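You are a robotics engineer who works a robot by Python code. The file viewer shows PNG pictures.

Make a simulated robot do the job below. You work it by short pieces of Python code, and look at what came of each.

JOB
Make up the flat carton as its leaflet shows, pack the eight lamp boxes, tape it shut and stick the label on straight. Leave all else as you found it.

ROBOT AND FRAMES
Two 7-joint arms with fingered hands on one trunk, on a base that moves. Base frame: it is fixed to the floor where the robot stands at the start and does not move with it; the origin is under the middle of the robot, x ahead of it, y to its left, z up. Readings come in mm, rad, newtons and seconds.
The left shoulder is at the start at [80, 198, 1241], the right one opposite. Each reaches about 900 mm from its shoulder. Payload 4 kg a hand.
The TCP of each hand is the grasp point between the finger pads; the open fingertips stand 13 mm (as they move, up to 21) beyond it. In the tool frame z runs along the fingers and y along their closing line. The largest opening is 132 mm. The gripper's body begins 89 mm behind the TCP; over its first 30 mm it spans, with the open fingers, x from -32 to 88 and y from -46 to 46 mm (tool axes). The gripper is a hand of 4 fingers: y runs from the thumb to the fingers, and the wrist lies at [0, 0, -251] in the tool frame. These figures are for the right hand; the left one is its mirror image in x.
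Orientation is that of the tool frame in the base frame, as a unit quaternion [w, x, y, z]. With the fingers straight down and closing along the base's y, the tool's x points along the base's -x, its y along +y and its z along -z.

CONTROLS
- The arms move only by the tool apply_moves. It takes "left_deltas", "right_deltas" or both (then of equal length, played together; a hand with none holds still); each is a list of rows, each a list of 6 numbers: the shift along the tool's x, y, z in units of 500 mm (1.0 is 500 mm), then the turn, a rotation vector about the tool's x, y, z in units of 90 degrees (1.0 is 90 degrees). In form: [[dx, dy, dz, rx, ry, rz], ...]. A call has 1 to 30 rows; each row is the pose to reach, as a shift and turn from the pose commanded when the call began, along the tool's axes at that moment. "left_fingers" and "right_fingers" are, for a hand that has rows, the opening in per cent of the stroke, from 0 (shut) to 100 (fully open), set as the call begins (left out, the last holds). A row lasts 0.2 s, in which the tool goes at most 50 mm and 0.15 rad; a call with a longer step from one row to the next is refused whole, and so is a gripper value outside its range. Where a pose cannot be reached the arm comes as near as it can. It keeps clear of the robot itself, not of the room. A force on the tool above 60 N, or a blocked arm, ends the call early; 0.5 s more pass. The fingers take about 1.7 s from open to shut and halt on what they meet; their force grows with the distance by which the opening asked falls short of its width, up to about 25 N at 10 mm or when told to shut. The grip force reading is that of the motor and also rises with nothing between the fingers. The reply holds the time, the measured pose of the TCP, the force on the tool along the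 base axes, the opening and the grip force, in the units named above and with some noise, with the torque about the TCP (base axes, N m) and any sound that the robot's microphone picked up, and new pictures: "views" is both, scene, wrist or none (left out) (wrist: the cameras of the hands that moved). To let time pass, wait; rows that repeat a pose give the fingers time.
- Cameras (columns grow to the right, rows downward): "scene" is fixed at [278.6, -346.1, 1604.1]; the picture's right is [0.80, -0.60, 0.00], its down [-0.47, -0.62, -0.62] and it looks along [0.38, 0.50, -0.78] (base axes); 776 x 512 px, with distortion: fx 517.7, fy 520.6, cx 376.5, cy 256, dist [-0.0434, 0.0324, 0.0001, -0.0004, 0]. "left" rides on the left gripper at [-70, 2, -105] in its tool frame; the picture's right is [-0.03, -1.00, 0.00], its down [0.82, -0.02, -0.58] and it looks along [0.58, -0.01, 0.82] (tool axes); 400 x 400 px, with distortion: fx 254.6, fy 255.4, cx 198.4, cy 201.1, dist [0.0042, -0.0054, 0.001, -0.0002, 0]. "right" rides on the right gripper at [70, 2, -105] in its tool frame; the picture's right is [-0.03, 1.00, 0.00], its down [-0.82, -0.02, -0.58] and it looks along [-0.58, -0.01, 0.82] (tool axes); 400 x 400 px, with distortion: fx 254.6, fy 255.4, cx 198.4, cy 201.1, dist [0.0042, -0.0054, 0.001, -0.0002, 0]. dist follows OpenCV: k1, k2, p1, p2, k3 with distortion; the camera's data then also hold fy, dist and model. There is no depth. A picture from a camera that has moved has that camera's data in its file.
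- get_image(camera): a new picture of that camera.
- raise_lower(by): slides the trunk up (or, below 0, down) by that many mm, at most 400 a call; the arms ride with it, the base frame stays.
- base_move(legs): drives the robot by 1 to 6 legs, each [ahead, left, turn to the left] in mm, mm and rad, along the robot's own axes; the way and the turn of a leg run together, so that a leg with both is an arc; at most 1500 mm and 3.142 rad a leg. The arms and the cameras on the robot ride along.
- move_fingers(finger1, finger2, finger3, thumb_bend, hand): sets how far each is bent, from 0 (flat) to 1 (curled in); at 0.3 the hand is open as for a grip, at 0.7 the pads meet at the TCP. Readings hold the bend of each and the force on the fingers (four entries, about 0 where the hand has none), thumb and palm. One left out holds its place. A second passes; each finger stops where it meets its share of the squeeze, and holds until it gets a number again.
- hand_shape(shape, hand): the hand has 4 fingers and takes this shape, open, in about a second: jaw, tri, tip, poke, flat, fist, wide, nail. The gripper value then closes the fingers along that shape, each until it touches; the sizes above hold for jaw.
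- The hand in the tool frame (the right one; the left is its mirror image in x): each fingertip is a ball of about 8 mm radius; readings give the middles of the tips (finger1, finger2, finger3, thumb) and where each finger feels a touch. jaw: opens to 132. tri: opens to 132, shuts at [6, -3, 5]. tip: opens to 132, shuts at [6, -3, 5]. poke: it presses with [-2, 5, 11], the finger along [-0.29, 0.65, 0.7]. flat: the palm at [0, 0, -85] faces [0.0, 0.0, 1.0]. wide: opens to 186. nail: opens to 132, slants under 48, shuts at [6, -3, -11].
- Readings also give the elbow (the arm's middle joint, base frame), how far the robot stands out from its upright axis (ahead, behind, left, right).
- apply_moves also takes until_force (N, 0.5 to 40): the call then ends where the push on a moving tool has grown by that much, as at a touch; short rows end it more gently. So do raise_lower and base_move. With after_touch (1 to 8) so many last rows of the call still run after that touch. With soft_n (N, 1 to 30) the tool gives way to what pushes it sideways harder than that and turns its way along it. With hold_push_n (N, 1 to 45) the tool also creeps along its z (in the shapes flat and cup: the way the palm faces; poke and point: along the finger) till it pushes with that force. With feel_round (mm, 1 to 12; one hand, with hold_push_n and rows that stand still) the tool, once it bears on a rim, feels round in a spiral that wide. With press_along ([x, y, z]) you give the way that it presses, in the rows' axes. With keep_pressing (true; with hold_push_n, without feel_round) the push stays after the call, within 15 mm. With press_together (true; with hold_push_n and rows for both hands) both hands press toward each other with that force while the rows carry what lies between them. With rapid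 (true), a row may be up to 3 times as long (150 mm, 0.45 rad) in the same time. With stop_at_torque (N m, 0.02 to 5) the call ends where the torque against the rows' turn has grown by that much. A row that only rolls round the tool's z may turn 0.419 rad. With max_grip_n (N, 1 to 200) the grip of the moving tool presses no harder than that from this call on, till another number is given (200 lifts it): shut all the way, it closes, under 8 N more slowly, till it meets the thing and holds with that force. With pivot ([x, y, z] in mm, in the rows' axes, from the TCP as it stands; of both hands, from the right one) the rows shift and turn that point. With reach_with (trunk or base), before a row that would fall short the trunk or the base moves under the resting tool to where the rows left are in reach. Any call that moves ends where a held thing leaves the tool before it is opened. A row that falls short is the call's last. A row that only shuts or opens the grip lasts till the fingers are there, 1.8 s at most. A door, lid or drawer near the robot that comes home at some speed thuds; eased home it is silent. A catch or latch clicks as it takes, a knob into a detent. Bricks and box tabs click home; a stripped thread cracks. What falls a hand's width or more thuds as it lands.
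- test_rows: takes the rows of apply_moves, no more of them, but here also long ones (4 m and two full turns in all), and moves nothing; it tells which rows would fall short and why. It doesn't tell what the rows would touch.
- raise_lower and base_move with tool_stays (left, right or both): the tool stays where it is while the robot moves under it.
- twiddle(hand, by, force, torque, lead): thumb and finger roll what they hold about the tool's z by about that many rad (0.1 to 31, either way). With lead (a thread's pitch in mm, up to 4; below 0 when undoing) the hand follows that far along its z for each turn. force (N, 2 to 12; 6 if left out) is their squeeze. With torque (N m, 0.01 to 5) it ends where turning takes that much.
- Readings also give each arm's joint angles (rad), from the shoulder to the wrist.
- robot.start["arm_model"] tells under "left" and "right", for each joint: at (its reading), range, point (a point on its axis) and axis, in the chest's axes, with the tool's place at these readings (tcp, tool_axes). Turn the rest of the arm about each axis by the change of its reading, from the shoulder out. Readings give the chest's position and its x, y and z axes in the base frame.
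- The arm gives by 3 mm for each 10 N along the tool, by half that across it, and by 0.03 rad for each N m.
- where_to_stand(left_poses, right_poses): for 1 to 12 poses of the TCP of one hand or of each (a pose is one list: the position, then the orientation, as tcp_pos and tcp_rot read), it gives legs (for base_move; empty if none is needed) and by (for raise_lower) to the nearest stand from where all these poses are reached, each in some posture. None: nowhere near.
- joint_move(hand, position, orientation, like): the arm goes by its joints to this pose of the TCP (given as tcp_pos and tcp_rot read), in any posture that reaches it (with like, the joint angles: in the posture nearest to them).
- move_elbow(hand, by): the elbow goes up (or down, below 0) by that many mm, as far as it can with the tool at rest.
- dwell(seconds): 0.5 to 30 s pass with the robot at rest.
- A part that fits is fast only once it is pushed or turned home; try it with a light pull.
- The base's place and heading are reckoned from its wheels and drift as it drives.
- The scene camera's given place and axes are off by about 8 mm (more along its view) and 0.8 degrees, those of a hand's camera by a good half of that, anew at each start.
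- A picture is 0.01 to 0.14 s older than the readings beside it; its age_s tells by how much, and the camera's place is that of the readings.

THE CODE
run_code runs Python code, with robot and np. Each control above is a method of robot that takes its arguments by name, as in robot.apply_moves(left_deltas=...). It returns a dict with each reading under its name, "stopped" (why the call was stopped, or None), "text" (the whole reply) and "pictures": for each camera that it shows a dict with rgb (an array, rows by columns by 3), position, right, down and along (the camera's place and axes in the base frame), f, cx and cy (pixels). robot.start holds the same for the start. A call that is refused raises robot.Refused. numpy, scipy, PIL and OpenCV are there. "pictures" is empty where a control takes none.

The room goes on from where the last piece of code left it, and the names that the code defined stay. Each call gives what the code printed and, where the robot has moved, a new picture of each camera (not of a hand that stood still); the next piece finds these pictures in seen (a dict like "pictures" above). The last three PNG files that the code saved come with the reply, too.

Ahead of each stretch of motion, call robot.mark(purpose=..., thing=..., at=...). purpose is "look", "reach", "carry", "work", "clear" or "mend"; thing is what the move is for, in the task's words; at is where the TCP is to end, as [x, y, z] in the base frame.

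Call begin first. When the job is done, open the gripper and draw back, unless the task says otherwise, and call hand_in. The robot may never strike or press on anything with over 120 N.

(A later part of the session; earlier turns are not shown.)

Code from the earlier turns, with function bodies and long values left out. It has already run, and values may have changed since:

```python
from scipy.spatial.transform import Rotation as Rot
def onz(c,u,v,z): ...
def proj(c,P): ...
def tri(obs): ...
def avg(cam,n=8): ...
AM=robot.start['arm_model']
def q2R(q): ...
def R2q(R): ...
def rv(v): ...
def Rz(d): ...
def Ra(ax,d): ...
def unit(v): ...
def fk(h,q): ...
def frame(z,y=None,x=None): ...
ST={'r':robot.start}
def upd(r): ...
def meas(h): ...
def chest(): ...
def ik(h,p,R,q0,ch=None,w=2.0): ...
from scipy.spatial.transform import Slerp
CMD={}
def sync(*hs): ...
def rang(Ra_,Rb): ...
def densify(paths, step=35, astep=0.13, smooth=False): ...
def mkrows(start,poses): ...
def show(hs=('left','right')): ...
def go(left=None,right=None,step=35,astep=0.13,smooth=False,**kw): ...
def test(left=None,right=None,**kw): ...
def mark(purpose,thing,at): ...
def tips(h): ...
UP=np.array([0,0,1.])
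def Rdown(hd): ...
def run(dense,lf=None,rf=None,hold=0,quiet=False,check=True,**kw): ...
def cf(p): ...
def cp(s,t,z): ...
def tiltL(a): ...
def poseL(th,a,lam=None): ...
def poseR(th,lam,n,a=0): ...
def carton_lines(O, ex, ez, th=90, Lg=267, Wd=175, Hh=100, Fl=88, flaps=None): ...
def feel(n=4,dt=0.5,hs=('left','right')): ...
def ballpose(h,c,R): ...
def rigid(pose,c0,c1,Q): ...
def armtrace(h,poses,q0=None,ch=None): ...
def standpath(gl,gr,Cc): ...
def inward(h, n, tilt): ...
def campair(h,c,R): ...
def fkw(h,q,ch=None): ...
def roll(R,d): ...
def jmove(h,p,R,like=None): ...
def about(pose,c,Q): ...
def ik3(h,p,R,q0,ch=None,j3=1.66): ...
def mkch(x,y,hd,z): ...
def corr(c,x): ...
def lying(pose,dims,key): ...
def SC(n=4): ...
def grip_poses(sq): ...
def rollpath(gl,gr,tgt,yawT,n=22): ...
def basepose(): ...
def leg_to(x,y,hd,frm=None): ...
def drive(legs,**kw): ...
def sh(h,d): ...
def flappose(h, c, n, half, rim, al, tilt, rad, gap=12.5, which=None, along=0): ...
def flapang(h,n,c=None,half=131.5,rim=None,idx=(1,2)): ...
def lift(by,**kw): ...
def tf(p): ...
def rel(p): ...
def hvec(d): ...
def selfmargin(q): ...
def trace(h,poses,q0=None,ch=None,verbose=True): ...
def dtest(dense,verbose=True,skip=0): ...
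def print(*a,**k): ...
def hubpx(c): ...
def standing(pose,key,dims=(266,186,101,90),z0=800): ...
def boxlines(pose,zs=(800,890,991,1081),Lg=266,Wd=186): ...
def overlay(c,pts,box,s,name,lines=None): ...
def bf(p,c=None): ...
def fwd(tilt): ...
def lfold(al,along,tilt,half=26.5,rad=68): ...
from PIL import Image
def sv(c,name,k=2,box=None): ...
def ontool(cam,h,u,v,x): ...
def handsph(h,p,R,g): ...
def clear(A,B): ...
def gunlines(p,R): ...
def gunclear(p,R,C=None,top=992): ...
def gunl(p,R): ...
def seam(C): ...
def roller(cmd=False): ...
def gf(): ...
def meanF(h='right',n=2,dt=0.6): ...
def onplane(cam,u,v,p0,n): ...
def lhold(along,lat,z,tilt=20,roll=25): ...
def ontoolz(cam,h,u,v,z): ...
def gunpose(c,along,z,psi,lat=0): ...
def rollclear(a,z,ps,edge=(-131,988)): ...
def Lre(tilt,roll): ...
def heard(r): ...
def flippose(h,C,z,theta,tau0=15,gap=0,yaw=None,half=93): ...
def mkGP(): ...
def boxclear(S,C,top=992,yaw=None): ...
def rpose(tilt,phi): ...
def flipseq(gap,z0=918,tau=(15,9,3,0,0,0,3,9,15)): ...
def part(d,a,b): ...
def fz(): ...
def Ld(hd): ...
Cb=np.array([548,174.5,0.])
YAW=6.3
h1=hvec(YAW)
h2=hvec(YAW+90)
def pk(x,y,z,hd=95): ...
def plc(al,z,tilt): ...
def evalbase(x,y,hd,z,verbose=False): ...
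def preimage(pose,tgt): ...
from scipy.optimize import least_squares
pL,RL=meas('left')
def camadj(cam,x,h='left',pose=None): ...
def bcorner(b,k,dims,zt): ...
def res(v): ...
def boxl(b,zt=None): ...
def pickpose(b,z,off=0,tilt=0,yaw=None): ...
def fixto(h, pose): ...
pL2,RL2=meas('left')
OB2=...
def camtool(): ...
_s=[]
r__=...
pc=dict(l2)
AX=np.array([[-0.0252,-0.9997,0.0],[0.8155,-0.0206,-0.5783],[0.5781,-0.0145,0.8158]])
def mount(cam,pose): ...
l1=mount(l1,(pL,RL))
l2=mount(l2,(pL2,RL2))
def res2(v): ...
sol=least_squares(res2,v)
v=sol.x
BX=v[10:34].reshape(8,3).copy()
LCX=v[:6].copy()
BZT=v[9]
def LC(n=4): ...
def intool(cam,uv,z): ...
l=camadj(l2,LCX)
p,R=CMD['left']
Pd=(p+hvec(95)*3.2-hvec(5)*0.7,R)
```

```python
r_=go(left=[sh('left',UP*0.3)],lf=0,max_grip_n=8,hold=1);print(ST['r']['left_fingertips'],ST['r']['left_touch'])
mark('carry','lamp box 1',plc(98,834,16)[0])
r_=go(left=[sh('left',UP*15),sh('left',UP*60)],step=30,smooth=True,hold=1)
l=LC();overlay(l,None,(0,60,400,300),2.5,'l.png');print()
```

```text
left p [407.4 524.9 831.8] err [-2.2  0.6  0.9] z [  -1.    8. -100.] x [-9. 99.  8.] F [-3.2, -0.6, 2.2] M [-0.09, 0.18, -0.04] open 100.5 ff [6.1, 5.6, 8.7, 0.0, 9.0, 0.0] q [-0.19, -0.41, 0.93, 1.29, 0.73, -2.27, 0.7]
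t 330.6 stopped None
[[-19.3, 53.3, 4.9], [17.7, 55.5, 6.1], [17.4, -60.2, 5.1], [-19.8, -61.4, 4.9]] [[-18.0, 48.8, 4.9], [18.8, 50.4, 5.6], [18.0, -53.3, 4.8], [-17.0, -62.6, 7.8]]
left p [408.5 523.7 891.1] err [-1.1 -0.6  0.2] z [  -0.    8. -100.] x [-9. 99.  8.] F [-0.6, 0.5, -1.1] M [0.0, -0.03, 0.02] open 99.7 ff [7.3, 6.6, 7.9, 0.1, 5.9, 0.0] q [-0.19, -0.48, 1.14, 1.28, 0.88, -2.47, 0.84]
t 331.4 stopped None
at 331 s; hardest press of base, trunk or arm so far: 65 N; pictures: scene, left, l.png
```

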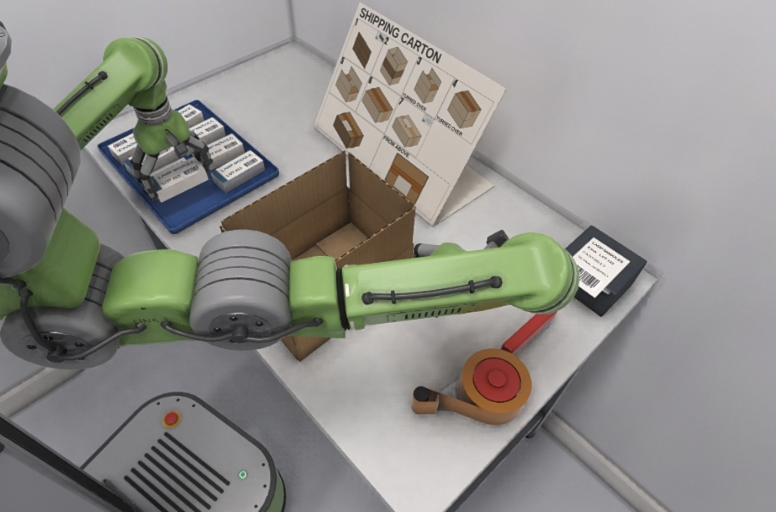

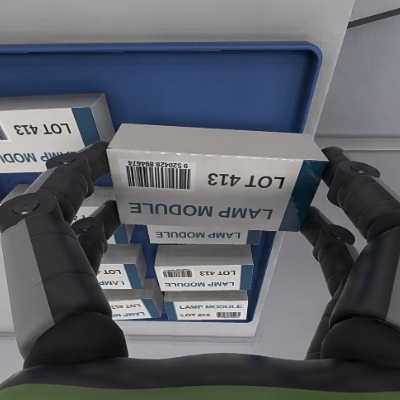

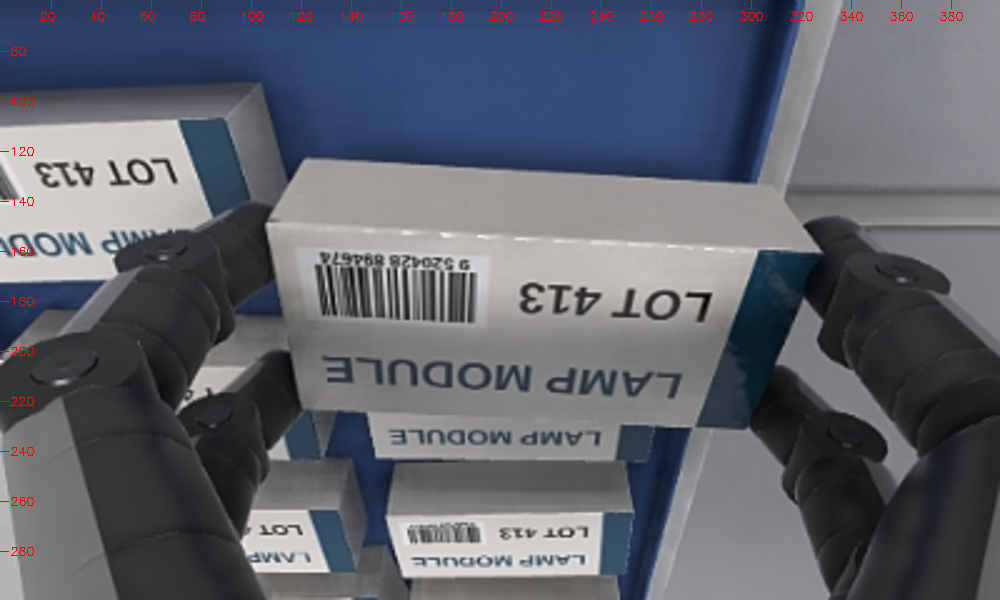

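```python
def carrypath(al,tilt):
    p,R=CMD['left'];Pe=plc(al,1032,tilt);sl=Slerp([0,1],Rot.from_matrix([R,Pe[1]]))
    m=np.array([0.55*p[0]+0.45*Pe[0][0]+25,min(p[1]-40,max(390,0.5*(p[1]+Pe[0][1]))),1015])
    return [(m,sl(0.45).as_matrix()),(Pe[0]+h2*110+UP*4,sl(0.85).as_matrix()),Pe]
def heldsph(p,R): return np.array([[*(p+R@np.array([x,y,z])),2] for x in(-24,24) for y in(-56,0,52) for z in(0,29)])
d=densify({'left':carrypath(75,8)},42,0.14,True)
print([boxclear(np.vstack([heldsph(*a),handsph('left',*a,60)]),Cb,990) for a in d['left']],min(clear(handsph('left',*a,60),handsph('right',*meas('right'),9))[0] for a in d['left']))
r_=run(d,hold=1)
l=LC();overlay(l,None,(0,0,400,400),2.5,'l.png',boxlines([Cb[0],Cb[1],YAW],zs=(806,899,989),Lg=263,Wd=183));print()
```

```text
[143, 127, 120, 105, 76, 51, 32, 15, 11, 12, 12, 11, 8] 90.4
left p [ 622.   182.8 1029.2] err [-0.5  0.1 -2.8] z [ 14.   3. -99.] x [98. 11. 14.] F [0.4, 0.1, 0.0] M [-0.01, -0.01, -0.02] open 99.6 ff [7.3, 6.5, 7.8, 0.0, 6.0, 0.1] q [-0.84, 0.74, 0.64, 0.54, 0.73, -2.27, -0.2]
t 334.8 stopped None
at 335 s; hardest press of base, trunk or arm so far: 65 N; pictures: scene, left, l.png
```

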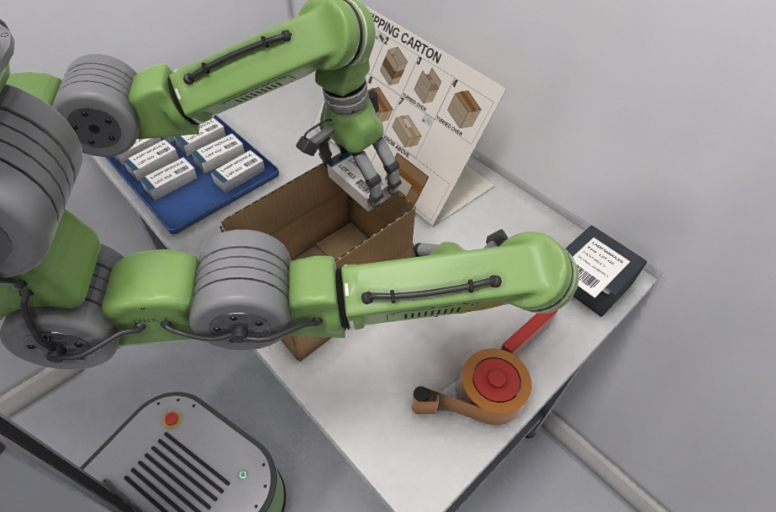

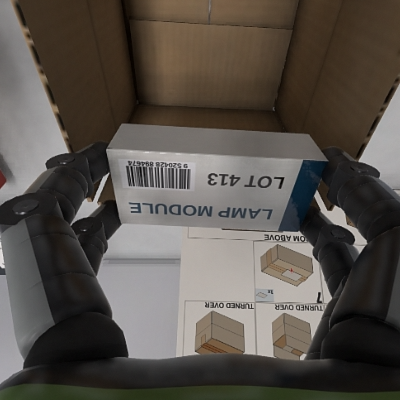

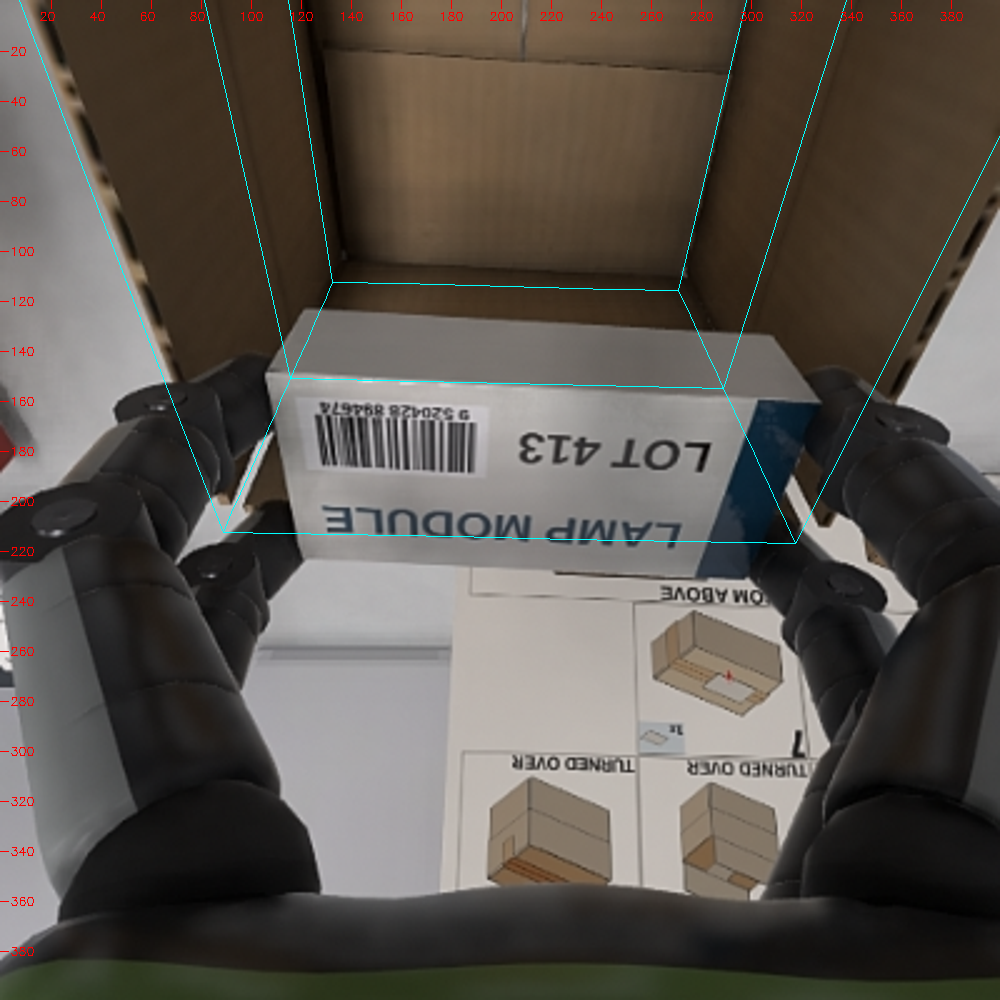

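```python
import inspect
cl=LC(6); cs=SC() if callable(SC) else None
def cartl(C,yaw,L=263,W=183,zs=(806,899,989)):
    a1=hvec(yaw);a2=np.cross(UP,a1);out=[]
    cc=[(-1,-1),(1,-1),(1,1),(-1,1),(-1,-1)]
    for z in zs: out.append([C*[1,1,0]+a1*a*L/2+a2*b*W/2+UP*z for a,b in cc])
    for a,b in cc[:4]: out.append([C*[1,1,0]+a1*a*L/2+a2*b*W/2+UP*z for z in zs])
    return [np.concatenate([np.linspace(p,q,10) for p,q in zip(Q[:-1],Q[1:])]) for Q in out]
overlay(cl,None,(0,0,400,400),2.5,'a.png',cartl(Cb,YAW));
Image.fromarray(cl['rgb']).resize((1000,1000),Image.BICUBIC).save('b.png')
overlay(cs,None,(0,0,776,512),1.6,'c.png',cartl(Cb,YAW));
```

```text
at 335 s; hardest press of base, trunk or arm so far: 65 N; pictures: a.png, b.png, c.png
```

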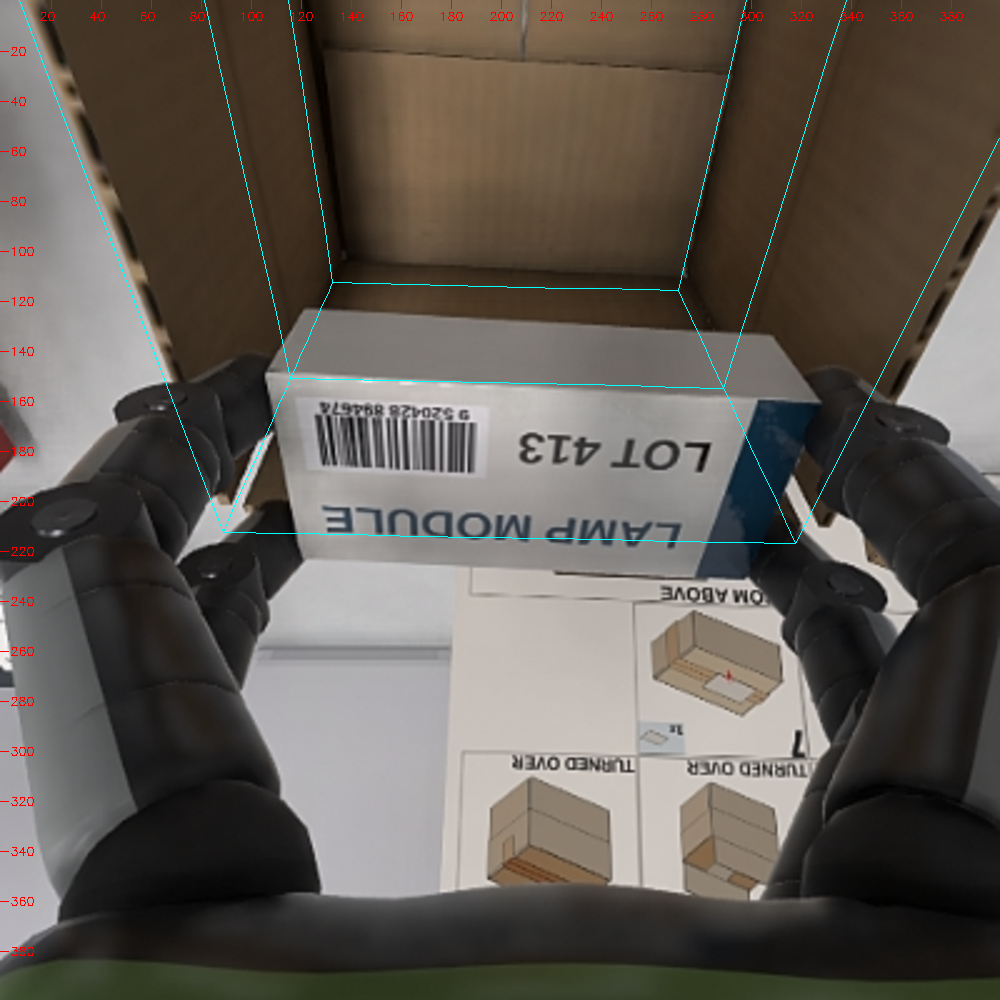

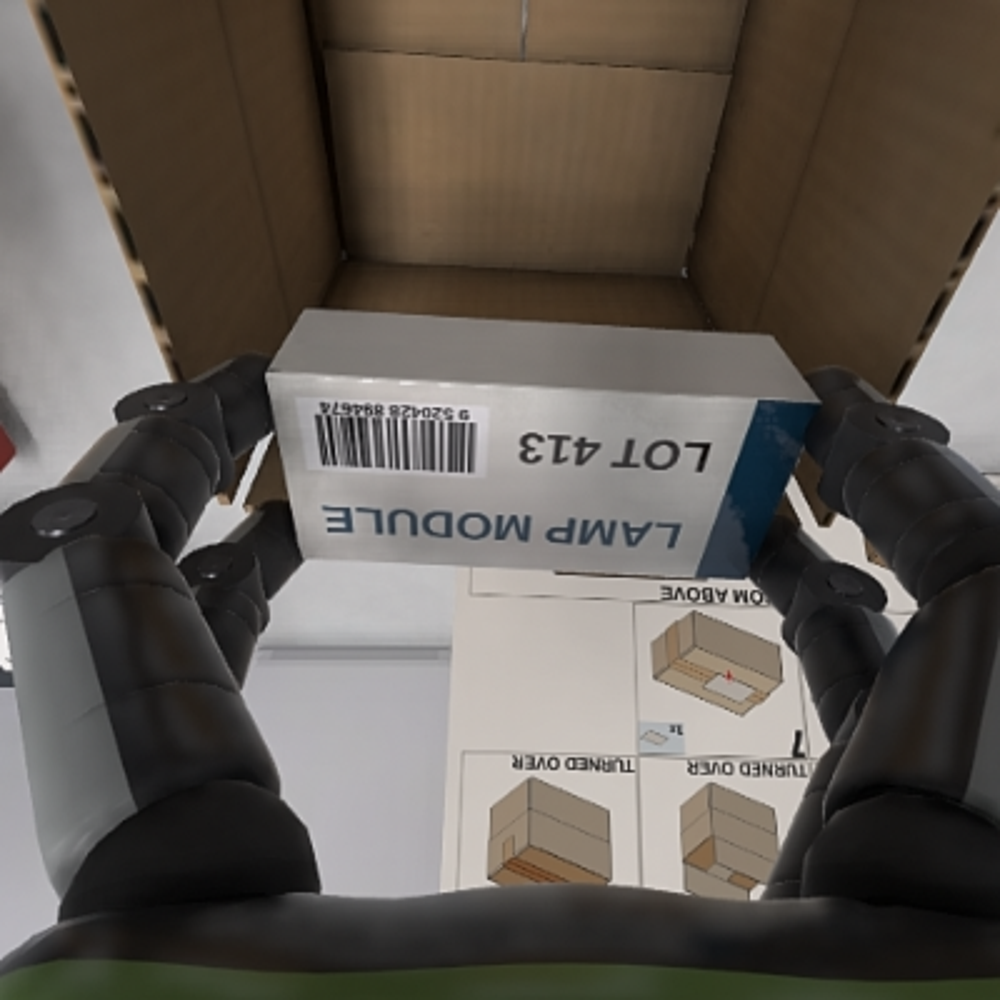

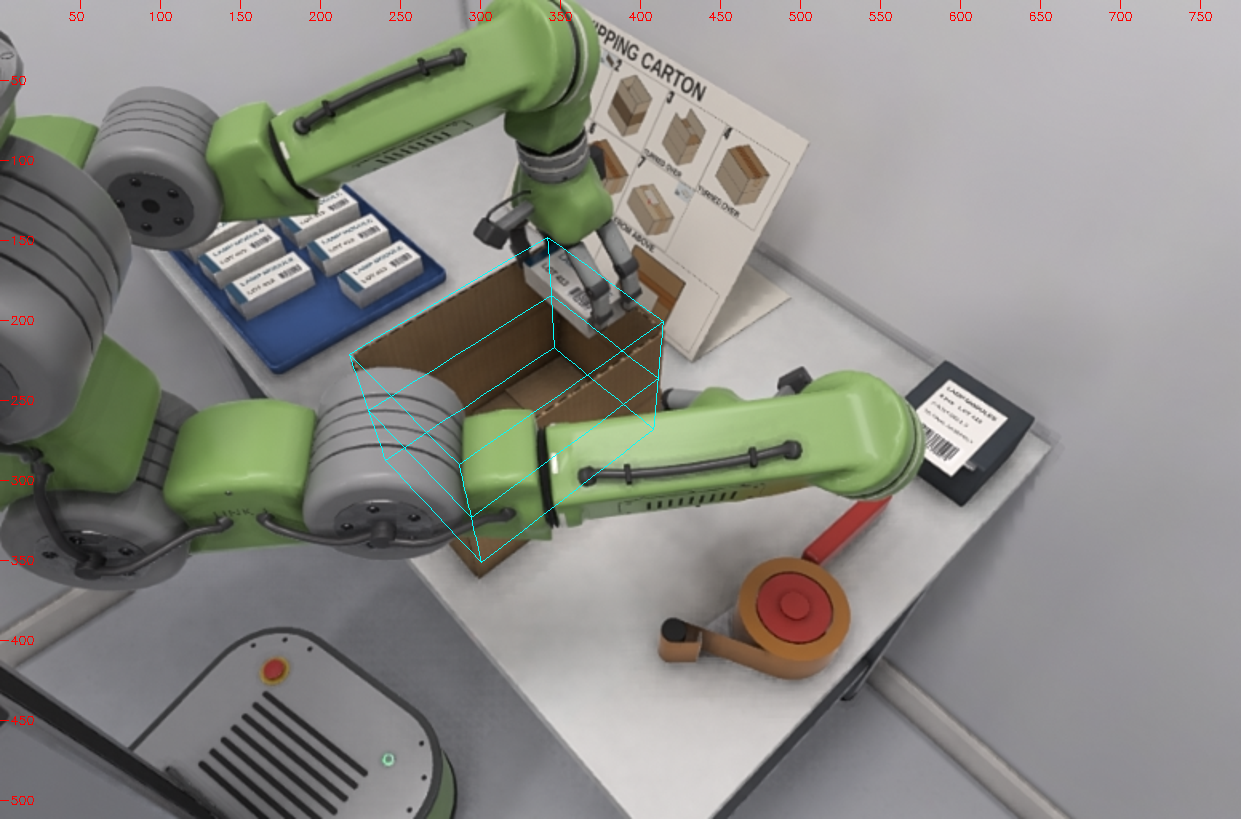

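```python
pts={'FL':(273.5,109,806),'FR':(137,102.5,806),'eL':(292.5,28.5,806),'eR':(130,19.5,806),'seam':(209,23,803),'seam2':(209.8,1,803),'tR':(89,203,989),'tL':(330,210,989),'tR2':(11,0,989),'tL2':(399,74,989),'cR':(86,2,899),'cR2':(116,122,899),'cL':(340,10,899),'cL2':(302,128,899)}
for k,(u,v_,z) in pts.items():
    P=onz(cl,u,v_,z);print(k,np.round(P,1),np.round(bf(P,Cb),1))
```

```text
FL [659.2 280.  806. ] [122.1  92.6 806. ]
FR [674.8 104.  806. ] [118.3 -84.  806. ]
eL [571.7 270.6 806. ] [ 34.1  93.  806. ]
eR [587.2  99.2 806. ] [ 30.7 -79.1 806. ]
seam [579.5 181.8 803. ] [ 32.1   3.8 803. ]
seam2 [561.1 179.6 803. ] [ 13.6   3.6 803. ]
tR [678.   99.8 989. ] [121.  -88.5 989. ]
tL [659.9 285.7 989. ] [123.4  98.3 989. ]
tR2 [556.4  85.  989. ] [ -1.5 -89.9 989. ]
tL2 [561.2 272.8 989. ] [ 23.9  96.3 989. ]
cR [565.4  87.2 899. ] [  7.7 -88.7 899. ]
cR2 [656.  100.8 899. ] [ 99.3 -85.1 899. ]
cL [545.  270.2 899. ] [  7.5  95.5 899. ]
cL2 [637.5 280.9 899. ] [100.7  95.9 899. ]
at 335 s; hardest press of base, trunk or arm so far: 65 N; pictures: none, as the robot has not moved
```

```python
Cb=Cb+h1*-10.5+h2*3.8;YAW=6.6;h1=hvec(YAW);h2=hvec(YAW+90);c=Cb.copy();print(Cb)
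def wallclear(S,top=990):
    Q=S[:,:3]-Cb*[1,1,0];B=np.c_[Q@h1,Q@h2,Q[:,2]];out=[]
    for cen,hf in [((133,0),(1.5,93)),((-133,0),(1.5,93)),((0,93),(133,1.5)),((0,-93),(133,1.5))]:
        D=np.linalg.norm(np.maximum(np.abs(B-[*cen,(800+top)/2])-[*hf,(top-800)/2],0),axis=1)-S[:,3];out.append(D.min())
    return np.round(out)
def lsph(p,R,g):
    S=handsph('left',p,R,g);X=np.array([[43,0,-150,22],[43,0,-175,22.]]);X[:,:3]=p+X[:,:3]@R.T
    return np.vstack([S,X])
def pathclear(dn,g,held=True):
    A=np.array([wallclear(lsph(p,R,g)) for p,R in dn]).min(0)
    B=np.array([wallclear(heldsph(p,R)) for p,R in dn]).min(0) if held else None
    return A,B
print(bf(CMD['left'][0],Cb))
def plc2(al,z,tilt,lat=0): p,R=plc(al,z,tilt);return (p+h2*lat,R)
for al,tl in [(98,16),(96,13),(98,14)]:
    W=[plc(88,940,12),plc(al,848,tl)]
    dn=densify({'left':W},35,0.13,True)
    print(al,tl,pathclear(dn['left']+[plc(al,834,tl)],65),dtest(dn))
p,R=plc(98,834,16);print(np.round([bf(s_[:3],Cb) for s_ in heldsph(p,R)]))
```

```text
[537.1 177.1   0. ]
[  85.5   -4.2 1032. ]
98 16 (array([  4., 105.,  15.,  13.]), array([  0., 192.,  33.,  35.])) True
96 13 (array([  5., 106.,  15.,  13.]), array([  4., 192.,  33.,  35.])) True
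98 14 (array([  4., 106.,  15.,  13.]), array([  1., 192.,  33.,  35.])) True
[[ 75.  56. 827.]
 [ 83.  56. 800.]
 [ 75.   0. 827.]
 [ 83.   0. 800.]
 [ 75. -52. 827.]
 [ 83. -52. 800.]
 [121.  56. 841.]
 [129.  56. 813.]
 [121.   0. 841.]
 [129.   0. 813.]
 [121. -52. 841.]
 [129. -52. 813.]]
at 335 s; hardest press of base, trunk or arm so far: 65 N; pictures: scene
```

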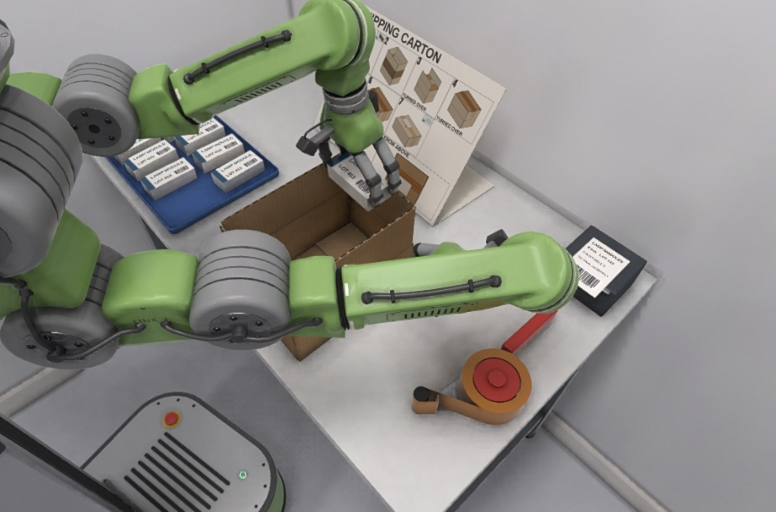

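```python
mark('carry','lamp box 1 into the carton',plc(95,836,14)[0])
r=go(left=[plc(87,940,11),plc(95,847,14)],smooth=True,step=35)
if r['ok'] and np.linalg.norm(r['left_contact_force'])<3:
    r=go(left=[plc(95,830,14)],step=6,until_force=2.5)
print(bf(meas('left')[0],Cb))
```

```text
left p [632.3 189.9 846. ] err [ 0.8  1.9 -1. ] z [ 24.   3. -97.] x [96. 11. 25.] F [-0.8, 0.4, -1.6] M [0.0, 0.02, 0.01] open 100.2 ff [7.3, 6.8, 8.3, 0.0, 5.8, 0.1] q [-0.84, 0.67, 0.29, 0.61, 0.34, -1.63, -0.48]
t 336.6 stopped None
>> stopped in row 3 (left hand): the force on the tool changed by as much as was asked; the commanded pose now lies on the row's line, as far along as the tool got
STOP: stopped in row 3 (left hand): the force on the tool changed by as much as was asked; the commanded pose now lies on the row's line, as far along as the tool got
left p [632.5 189.6 839.6] err [0. 0. 0.] z [ 24.   3. -97.] x [96. 11. 24.] F [-0.3, 1.6, 1.2] M [-0.02, 0.0, -0.02] open 100.3 ff [7.1, 6.5, 8.2, 0.0, 6.1, 0.0] q [-0.84, 0.68, 0.27, 0.59, 0.33, -1.6, -0.49]
t 337.8 stopped stopped in row 3 (left hand): the force on the tool changed by as much as was asked; the commanded pose now lies on the row's line, as far along as the tool got
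[ 96.2   1.4 839.6]
at 338 s; hardest press of base, trunk or arm so far: 65 N; pictures: scene, left
```

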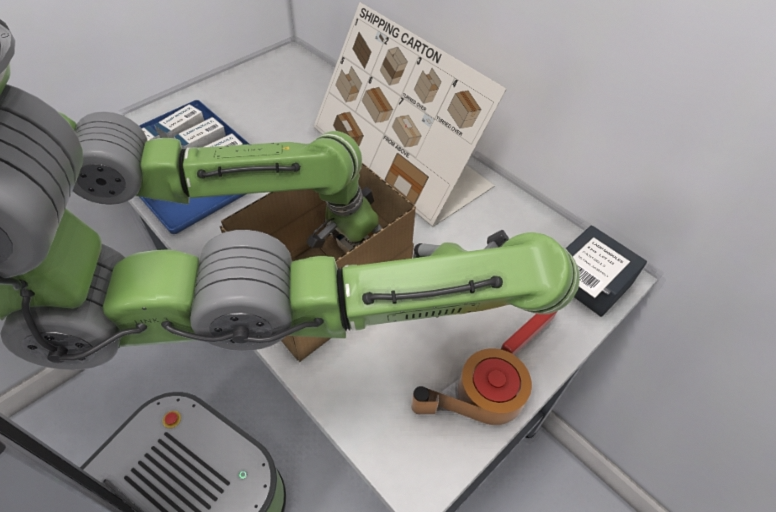

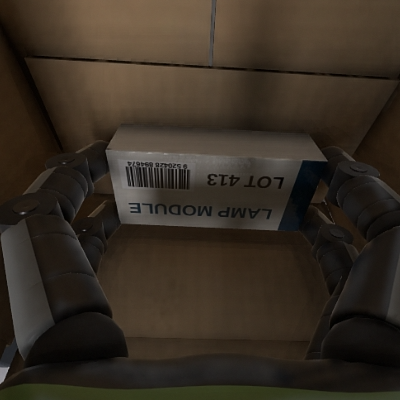

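```python
def backpath(al,tilt,tgt):
    # out of the carton and over to the hover pose tgt
    a2=al-np.sign(tilt)*8 if tilt else al
    P0=plc(a2,940,tilt*0.8);Pe=plc(a2-np.sign(tilt)*5,1020,tilt*0.5)
    sl=Slerp([0,1],Rot.from_matrix([Pe[1],tgt[1]]))
    p=tgt[0]
    m=np.array([0.55*p[0]+0.45*Pe[0][0]+25,min(p[1]-40,max(390,0.5*(p[1]+Pe[0][1]))),1000])
    return [P0,Pe,(Pe[0]+h2*110+UP*8,sl(0.2).as_matrix()),(m,sl(0.6).as_matrix()),(p+UP*35,sl(1).as_matrix()),tgt]
tgt=pickpose(BX[1],830.5+27,-2.6,-5)
W=backpath(95,14,tgt)
dn=densify({'left':W},40,0.14,True)
print(len(dn['left']),pathclear(dn['left'],66,False),dtest(dn))
print(trace('left',dn['left'][::3]+[dn['left'][-1]]))
```

```text
21 (array([  9., 106.,  14.,  14.]), None) True
left q [ -84   64   76    3   29 -148  -53] err 0 0.00 m 1.74 elbow [ 307.  315. 1199.] wrist [ 572.  181. 1121.] wloc [ 459. -226. -204.]
left q [ -83   68   97    3   52 -189  -40] err 0 0.00 m 1.78 elbow [ 307.  318. 1245.] wrist [ 583.  182. 1244.] wloc [ 469. -228.  -81.]
left q [ -70   55  120    3   67 -209  -20] err 0 0.00 m 1.65 elbow [ 297.  357. 1248.] wrist [ 586.  257. 1277.] wloc [ 500. -160.  -48.]
left q [ -56   27  150    3   75 -218    8] err 0 0.00 m 1.37 elbow [ 263.  399. 1235.] wrist [ 563.  341. 1272.] wloc [508. -73. -53.]
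left q [ -44  -13  166   36   90 -235   46] err 0 0.00 m 0.96 elbow [ 212.  427. 1189.] wrist [ 512.  406. 1250.] wloc [484.   5. -76.]
left q [ -17  -46  166   72  101 -245   53] err 0 0.00 m 0.35 elbow [ 158.  456. 1149.] wrist [ 451.  516. 1218.] wloc [ 468.  130. -108.]
left q [  11  -57  166   69   90 -226   38] err 0 0.00 m 0.02 elbow [ 130.  472. 1139.] wrist [ 401.  614. 1166.] wloc [ 457.  240. -160.]
left q [  14  -56  165   49   73 -198   26] err 0 0.00 m 0.03 elbow [ 131.  475. 1140.] wrist [ 397.  625. 1108.] wloc [ 457.  252. -218.]
(array([ 0.1, -0.6,  1.7,  0.5,  0.7, -2. ,  0.3]), 0.02, 0.2)
at 338 s; hardest press of base, trunk or arm so far: 65 N; pictures: scene
```

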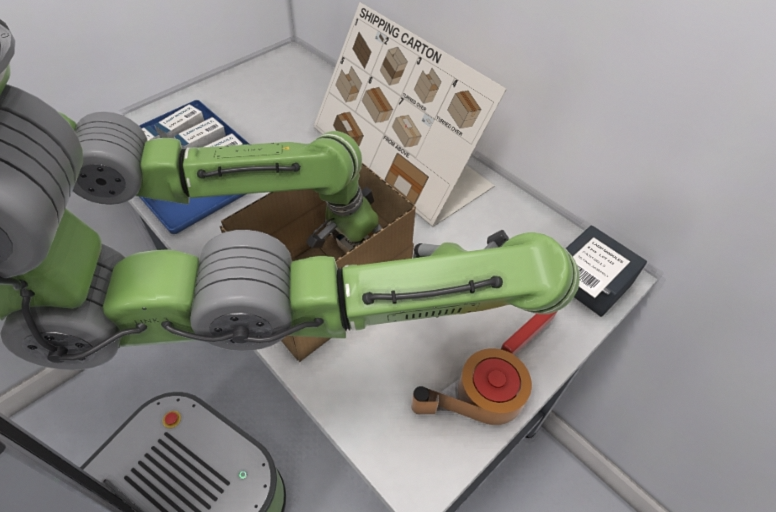

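```python
def trace0(h,poses,q0=None,ch=None,verbose=True):
    q=np.array(ST['r'][h+'_joint angles']) if q0 is None else np.array(q0,float)
    ch=ch or chest();worst=9
    for i,(p,R) in enumerate(poses):
        q,e,a=ik3(h,p,R,q,ch,j3=q[2]);loc=fk(h,q)[2];pts=loc@ch[1].T+ch[0];worst=min(worst,selfmargin(q))
        if verbose and (i%3==0 or i==len(poses)-1):print(h,'q',np.round(q*100).astype(int),'err %.0f'%e,'m %.2f'%selfmargin(q),'elbow',np.round(pts[3]))
    return q,worst
def ik0(h,p,R,q0,ch=None):
    cp_,cR=ch if ch is not None else chest()
    pl=cR.T@(np.array(p)-cp_);Rl=cR.T@R
    rg=np.array(AM[h]['range']);q0=np.clip(np.array(q0,float),rg[:,0]+1e-3,rg[:,1]-1e-3)
    def f(q):
        a,b,_=fk(h,q);return np.r_[a-pl,200*Rot.from_matrix(b@Rl.T).as_rotvec(),0.5*(q-q0)]
    s=least_squares(f,q0,bounds=(rg[:,0],rg[:,1]),max_nfev=40);return s.x
trace0('left',dn['left'])
q=np.array(ST['r']['left_joint angles'])
for i,(p,R) in enumerate(dn['left']):
    q=ik0('left',p,R,q)
    if i%3==0 or i==len(dn['left'])-1: print(np.round(q*100),round(selfmargin(q),2))
print(AM['left']['range'])
```

```text
left q [ -84   67   27   73   43 -179  -43] err 0 m 1.77 elbow [ 298.  319. 1126.]
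left q [ -83   79   28   91   78 -234  -16] err 0 m 1.89 elbow [ 318.  312. 1157.]
left q [ -70   74   28  111  119 -280   31] err 0 m 1.84 elbow [ 324.  347. 1145.]
left q [ -56   36   85   92  129 -286   61] err 0 m 1.46 elbow [ 289.  394. 1143.]
left q [ -44   -1  119   92  133 -286   89] err 0 m 1.08 elbow [ 231.  425. 1128.]
left q [ -17  -31  129  108  135 -285   88] err 0 m 0.50 elbow [ 172.  459. 1104.]
left q [  11  -42  128  107  112 -256   61] err 0 m 0.17 elbow [ 137.  476. 1092.]
left q [  14  -45  128   92   88 -223   42] err 0 m 0.14 elbow [ 130.  474. 1089.]
[ -84.   64.   38.   63.   41. -175.  -44.] 1.74
[ -83.   67.   64.   57.   68. -218.  -26.] 1.77
[ -70.   53.   91.   52.   85. -238.   -2.] 1.63
[ -56.   26.  122.   51.   96. -248.   28.] 1.36
[ -44.  -11.  151.   57.  101. -250.   57.] 0.98
[ -17.  -45.  162.   76.  103. -249.   56.] 0.36
[  11.  -52.  151.   85.   98. -238.   46.] 0.08
[  14.  -47.  133.   86.   86. -220.   40.] 0.12
[[-1.8675, 1.8675], [-1.15192, 2.16421], [-0.45379, 1.65806], [0.03491, 2.56563], [-2.86234, 2.86234], [-2.86234, 2.86234], [-3.00197, 3.00197]]
at 338 s; hardest press of base, trunk or arm so far: 65 N; pictures: none, as the robot has not moved
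```

```python
mark('clear','lamp box 1',plc(82,1020,7)[0])
r=run({'left':[CMD['left']]},lf=86,check=False,quiet=True);print(r['left_opening'],r['left_contact_force'])
cin=LC(2);Image.fromarray(cin['rgb']).resize((800,800),Image.BICUBIC).save('a.png')
mark('reach','lamp box 2',tgt[0])
r=run(dn)
cl=LC(5)
overlay(cl,None,(0,0,400,400),2.5,'b.png',[boxl(b) for b in BX[1:]]);
```

```text
114.1 [0.1, 0.2, 0.9]
left p [398.9 601.3 856.5] err [-0.5 -2.1 -1. ] z [   1.   -8. -100.] x [-12.  99.  -8.] F [0.0, 0.4, -0.5] M [-0.03, 0.01, -0.01] open 114.3 ff [0.1, 0.0, 0.1, 0.1, 0.0, 0.0] q [0.13, -0.48, 1.36, 0.85, 0.86, -2.19, 0.4]
t 344.3 stopped None
at 344 s; hardest press of base, trunk or arm so far: 65 N; pictures: scene, left, a.png, b.png
```

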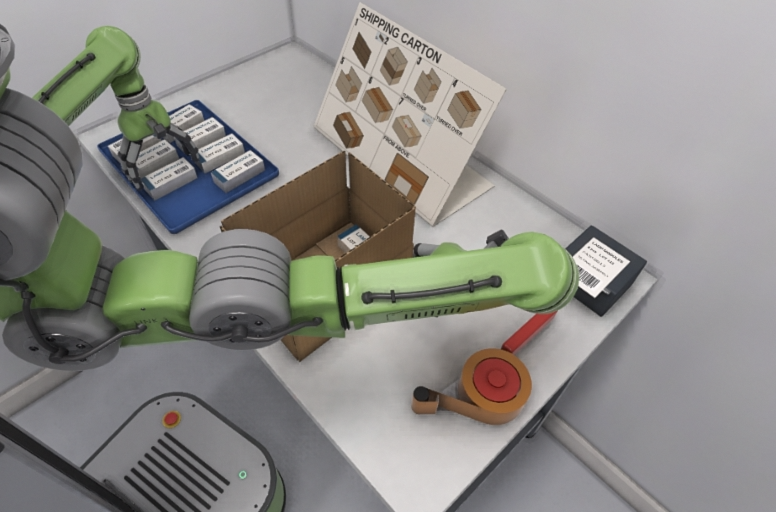

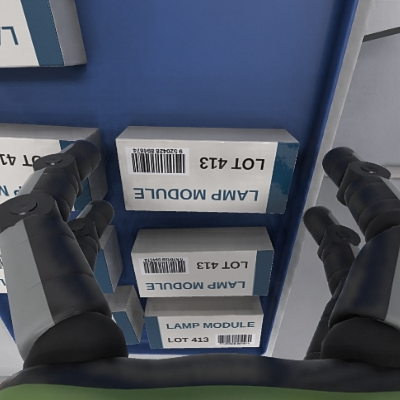

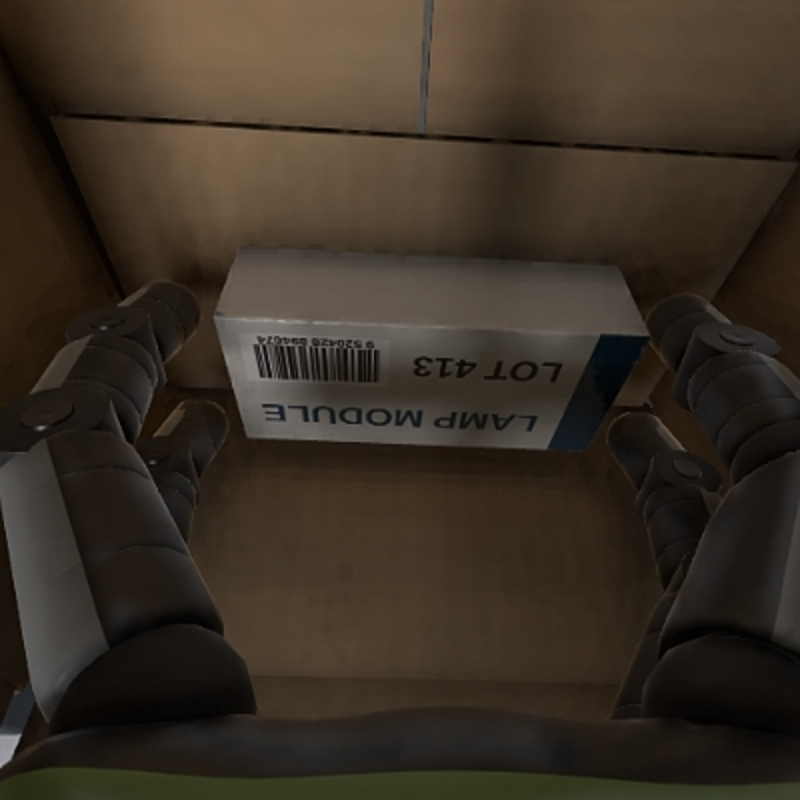

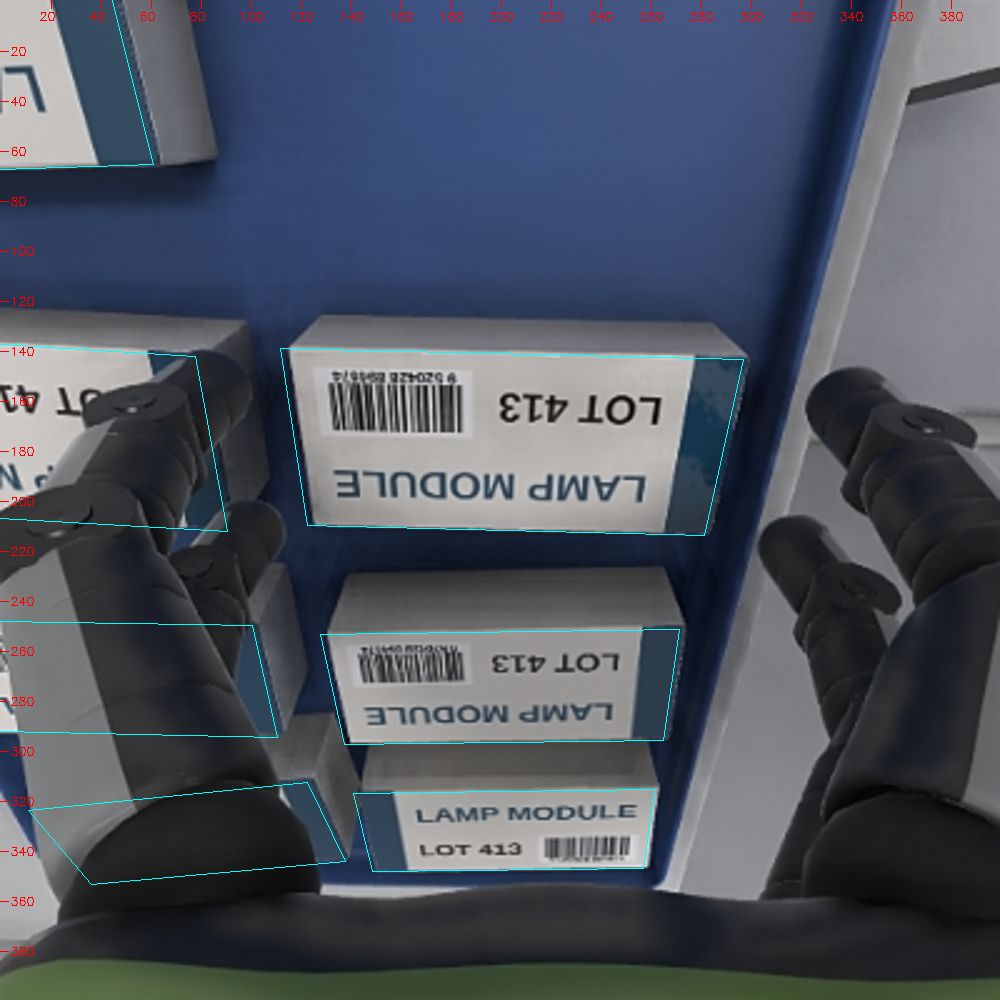

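```python
for uv in [(217,317),(648,335),(587,450),(247,436)]:
    print(np.round(bf(onz(cin,uv[0]/2-.25,uv[1]/2-.25,835.7),Cb),1))
for uv in [(55,118),(797,160),(422,135),(427,0)]:
    print('flap',np.round(bf(onz(cin,uv[0]/2-.25,uv[1]/2-.25,806),Cb),1))
for uv in [(115.5,139.5),(299,143),(283,214),(125,209.5),(77,142),(90,212)]:
    print(np.round(intool(cl,uv,832.4),1))
print(ST['r']['left_fingertips'])
```

```text
[ 75.6 -48.3 835.7]
[ 77.7  56.  835.7]
[125.9  55.8 835.7]
[122.9 -50.6 835.7]
flap [ 43.3 -84.5 806. ]
flap [ 47.8  89.  806. ]
flap [ 44.8  -0.6 806. ]
flap [ 19.7  -1.1 806. ]
[-19.1  54.   25.9]
[-20.  -50.5  25.9]
[ 27.9 -50.6  21.8]
[27.6 54.2 21.9]
[-17.   76.3  25.7]
[30.3 77.9 21.7]
[[-18.6, 65.4, 4.4], [17.8, 63.6, 6.1], [17.3, -65.5, 5.3], [-18.5, -64.4, 5.9]]
at 344 s; hardest press of base, trunk or arm so far: 65 N; pictures: none, as the robot has not moved
```

```python
def grab(dx,dy,name,z=830.5):
    p,R=CMD['left'];q=p+R[:,0]*dx+R[:,1]*dy;q[2]=z
    mark('reach',name,q)
    m=q.copy();m[2]=p[2]-10
    r=go(left=[(m,R),(q,R)],step=10,until_force=3,check=False,quiet=True)
    if not r['ok']: show(('left',));return False
    r=run({'left':[CMD['left']]},lf=0,max_grip_n=8,check=False)
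    print(r['left_fingertips'],r['left_touch'])
    return min(r['left_finger forces'][i] for i in (0,1,2,4))>1.5 and 96<r['left_opening']<106
for al,tl in [(-53,-8),(-53,-10),(-53,-12)]:
    print(al,tl,pathclear([plc(al,z,tl) for z in (836,860,900)]+[plc(al+8,940,tl*.8),plc(al+13,1020,tl*.5)],66))
print(grab(1.5,0.7,'lamp box 2'))
```

```text
-53 -8 (array([96.,  0., 14., 14.]), array([148.,  49.,  33.,  37.]))
-53 -10 (array([90.,  5., 14., 14.]), array([148.,  48.,  33.,  37.]))
-53 -12 (array([84.,  9., 14., 14.]), array([148.,  47.,  33.,  38.]))
>> stopped in row 4 (left hand): the force on the tool changed by as much as was asked; the commanded pose now lies on the row's line, as far along as the tool got
STOP: stopped in row 4 (left hand): the force on the tool changed by as much as was asked; the commanded pose now lies on the row's line, as far along as the tool got
left p [401.4 604.6 835.9] err [0. 0. 0.] z [   1.   -8. -100.] x [-12.  99.  -8.] F [1.0, 0.7, 0.3] M [0.01, 0.01, 0.02] open 114.2 ff [0.1, 0.0, 0.0, 0.0, 0.0, 0.0] q [0.14, -0.46, 1.3, 0.84, 0.82, -2.13, 0.35]
t 345.9 stopped stopped in row 4 (left hand): the force on the tool changed by as much as was asked; the commanded pose now lies on the row's line, as far along as the tool got
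False
at 346 s; hardest press of base, trunk or arm so far: 65 N; pictures: scene, left
```

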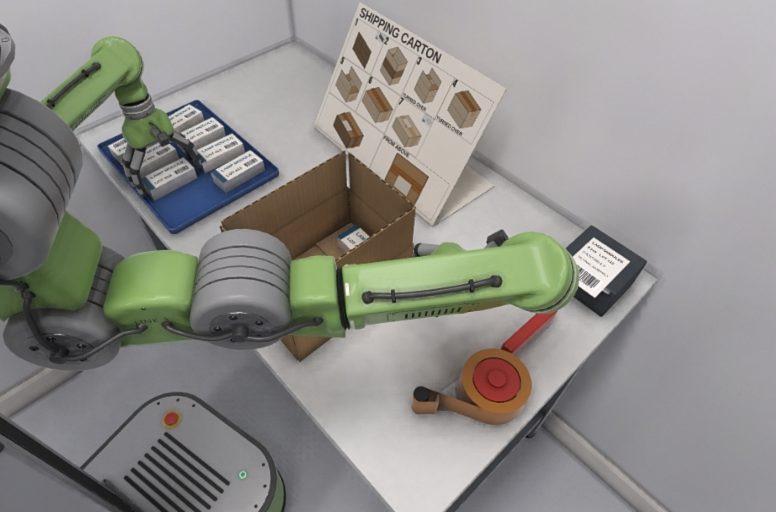

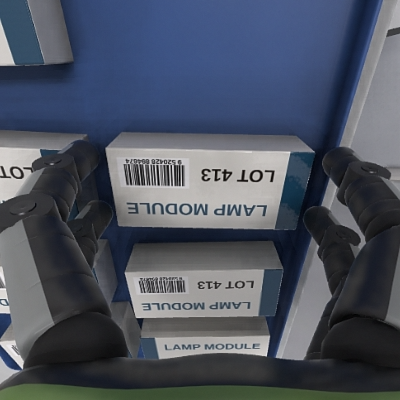

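```python
def grab(dx,dy,name,z=830.5):
    p,R=CMD['left'];q=p+R[:,0]*dx+R[:,1]*dy;q[2]=z
    mark('reach',name,q)
    m=q.copy();m[2]=max(p[2]-10,z)
    r=go(left=[(m,R),(q,R)] if p[2]-z>12 else [(q,R)],step=10,check=False,quiet=True)
    ff=r['left_finger forces'];print('down',meas('left')[0],r['left_contact_force'],ff)
    if not r['ok'] or max(ff)>1.5: show(('left',));return False
    r=run({'left':[CMD['left']]},lf=0,max_grip_n=8,check=False)
    print(r['left_fingertips'],r['left_touch'])
    return min(r['left_finger forces'][i] for i in (0,1,2,4))>1.5 and 96<r['left_opening']<106
print(grab(0,0,'lamp box 2',831))
cl=LC(3);Image.fromarray(cl['rgb']).resize((800,800),Image.BICUBIC).save('a.png')
```

```text
down [401.6 603.2 832.9] [0.0, -1.0, 2.5] [0.4, 0.0, 1.7, 0.1, 0.0, 0.1]
left p [401.6 603.2 832.9] err [ 0.2 -1.4  1.9] z [   1.   -8. -100.] x [-12.  99.  -8.] F [0.0, -1.0, 2.5] M [0.03, 0.13, 0.05] open 114.1 ff [0.4, 0.0, 1.7, 0.1, 0.0, 0.1] q [0.14, -0.45, 1.29, 0.84, 0.81, -2.12, 0.35]
t 346.5 stopped None
False
at 347 s; hardest press of base, trunk or arm so far: 65 N; pictures: scene, left, a.png
```

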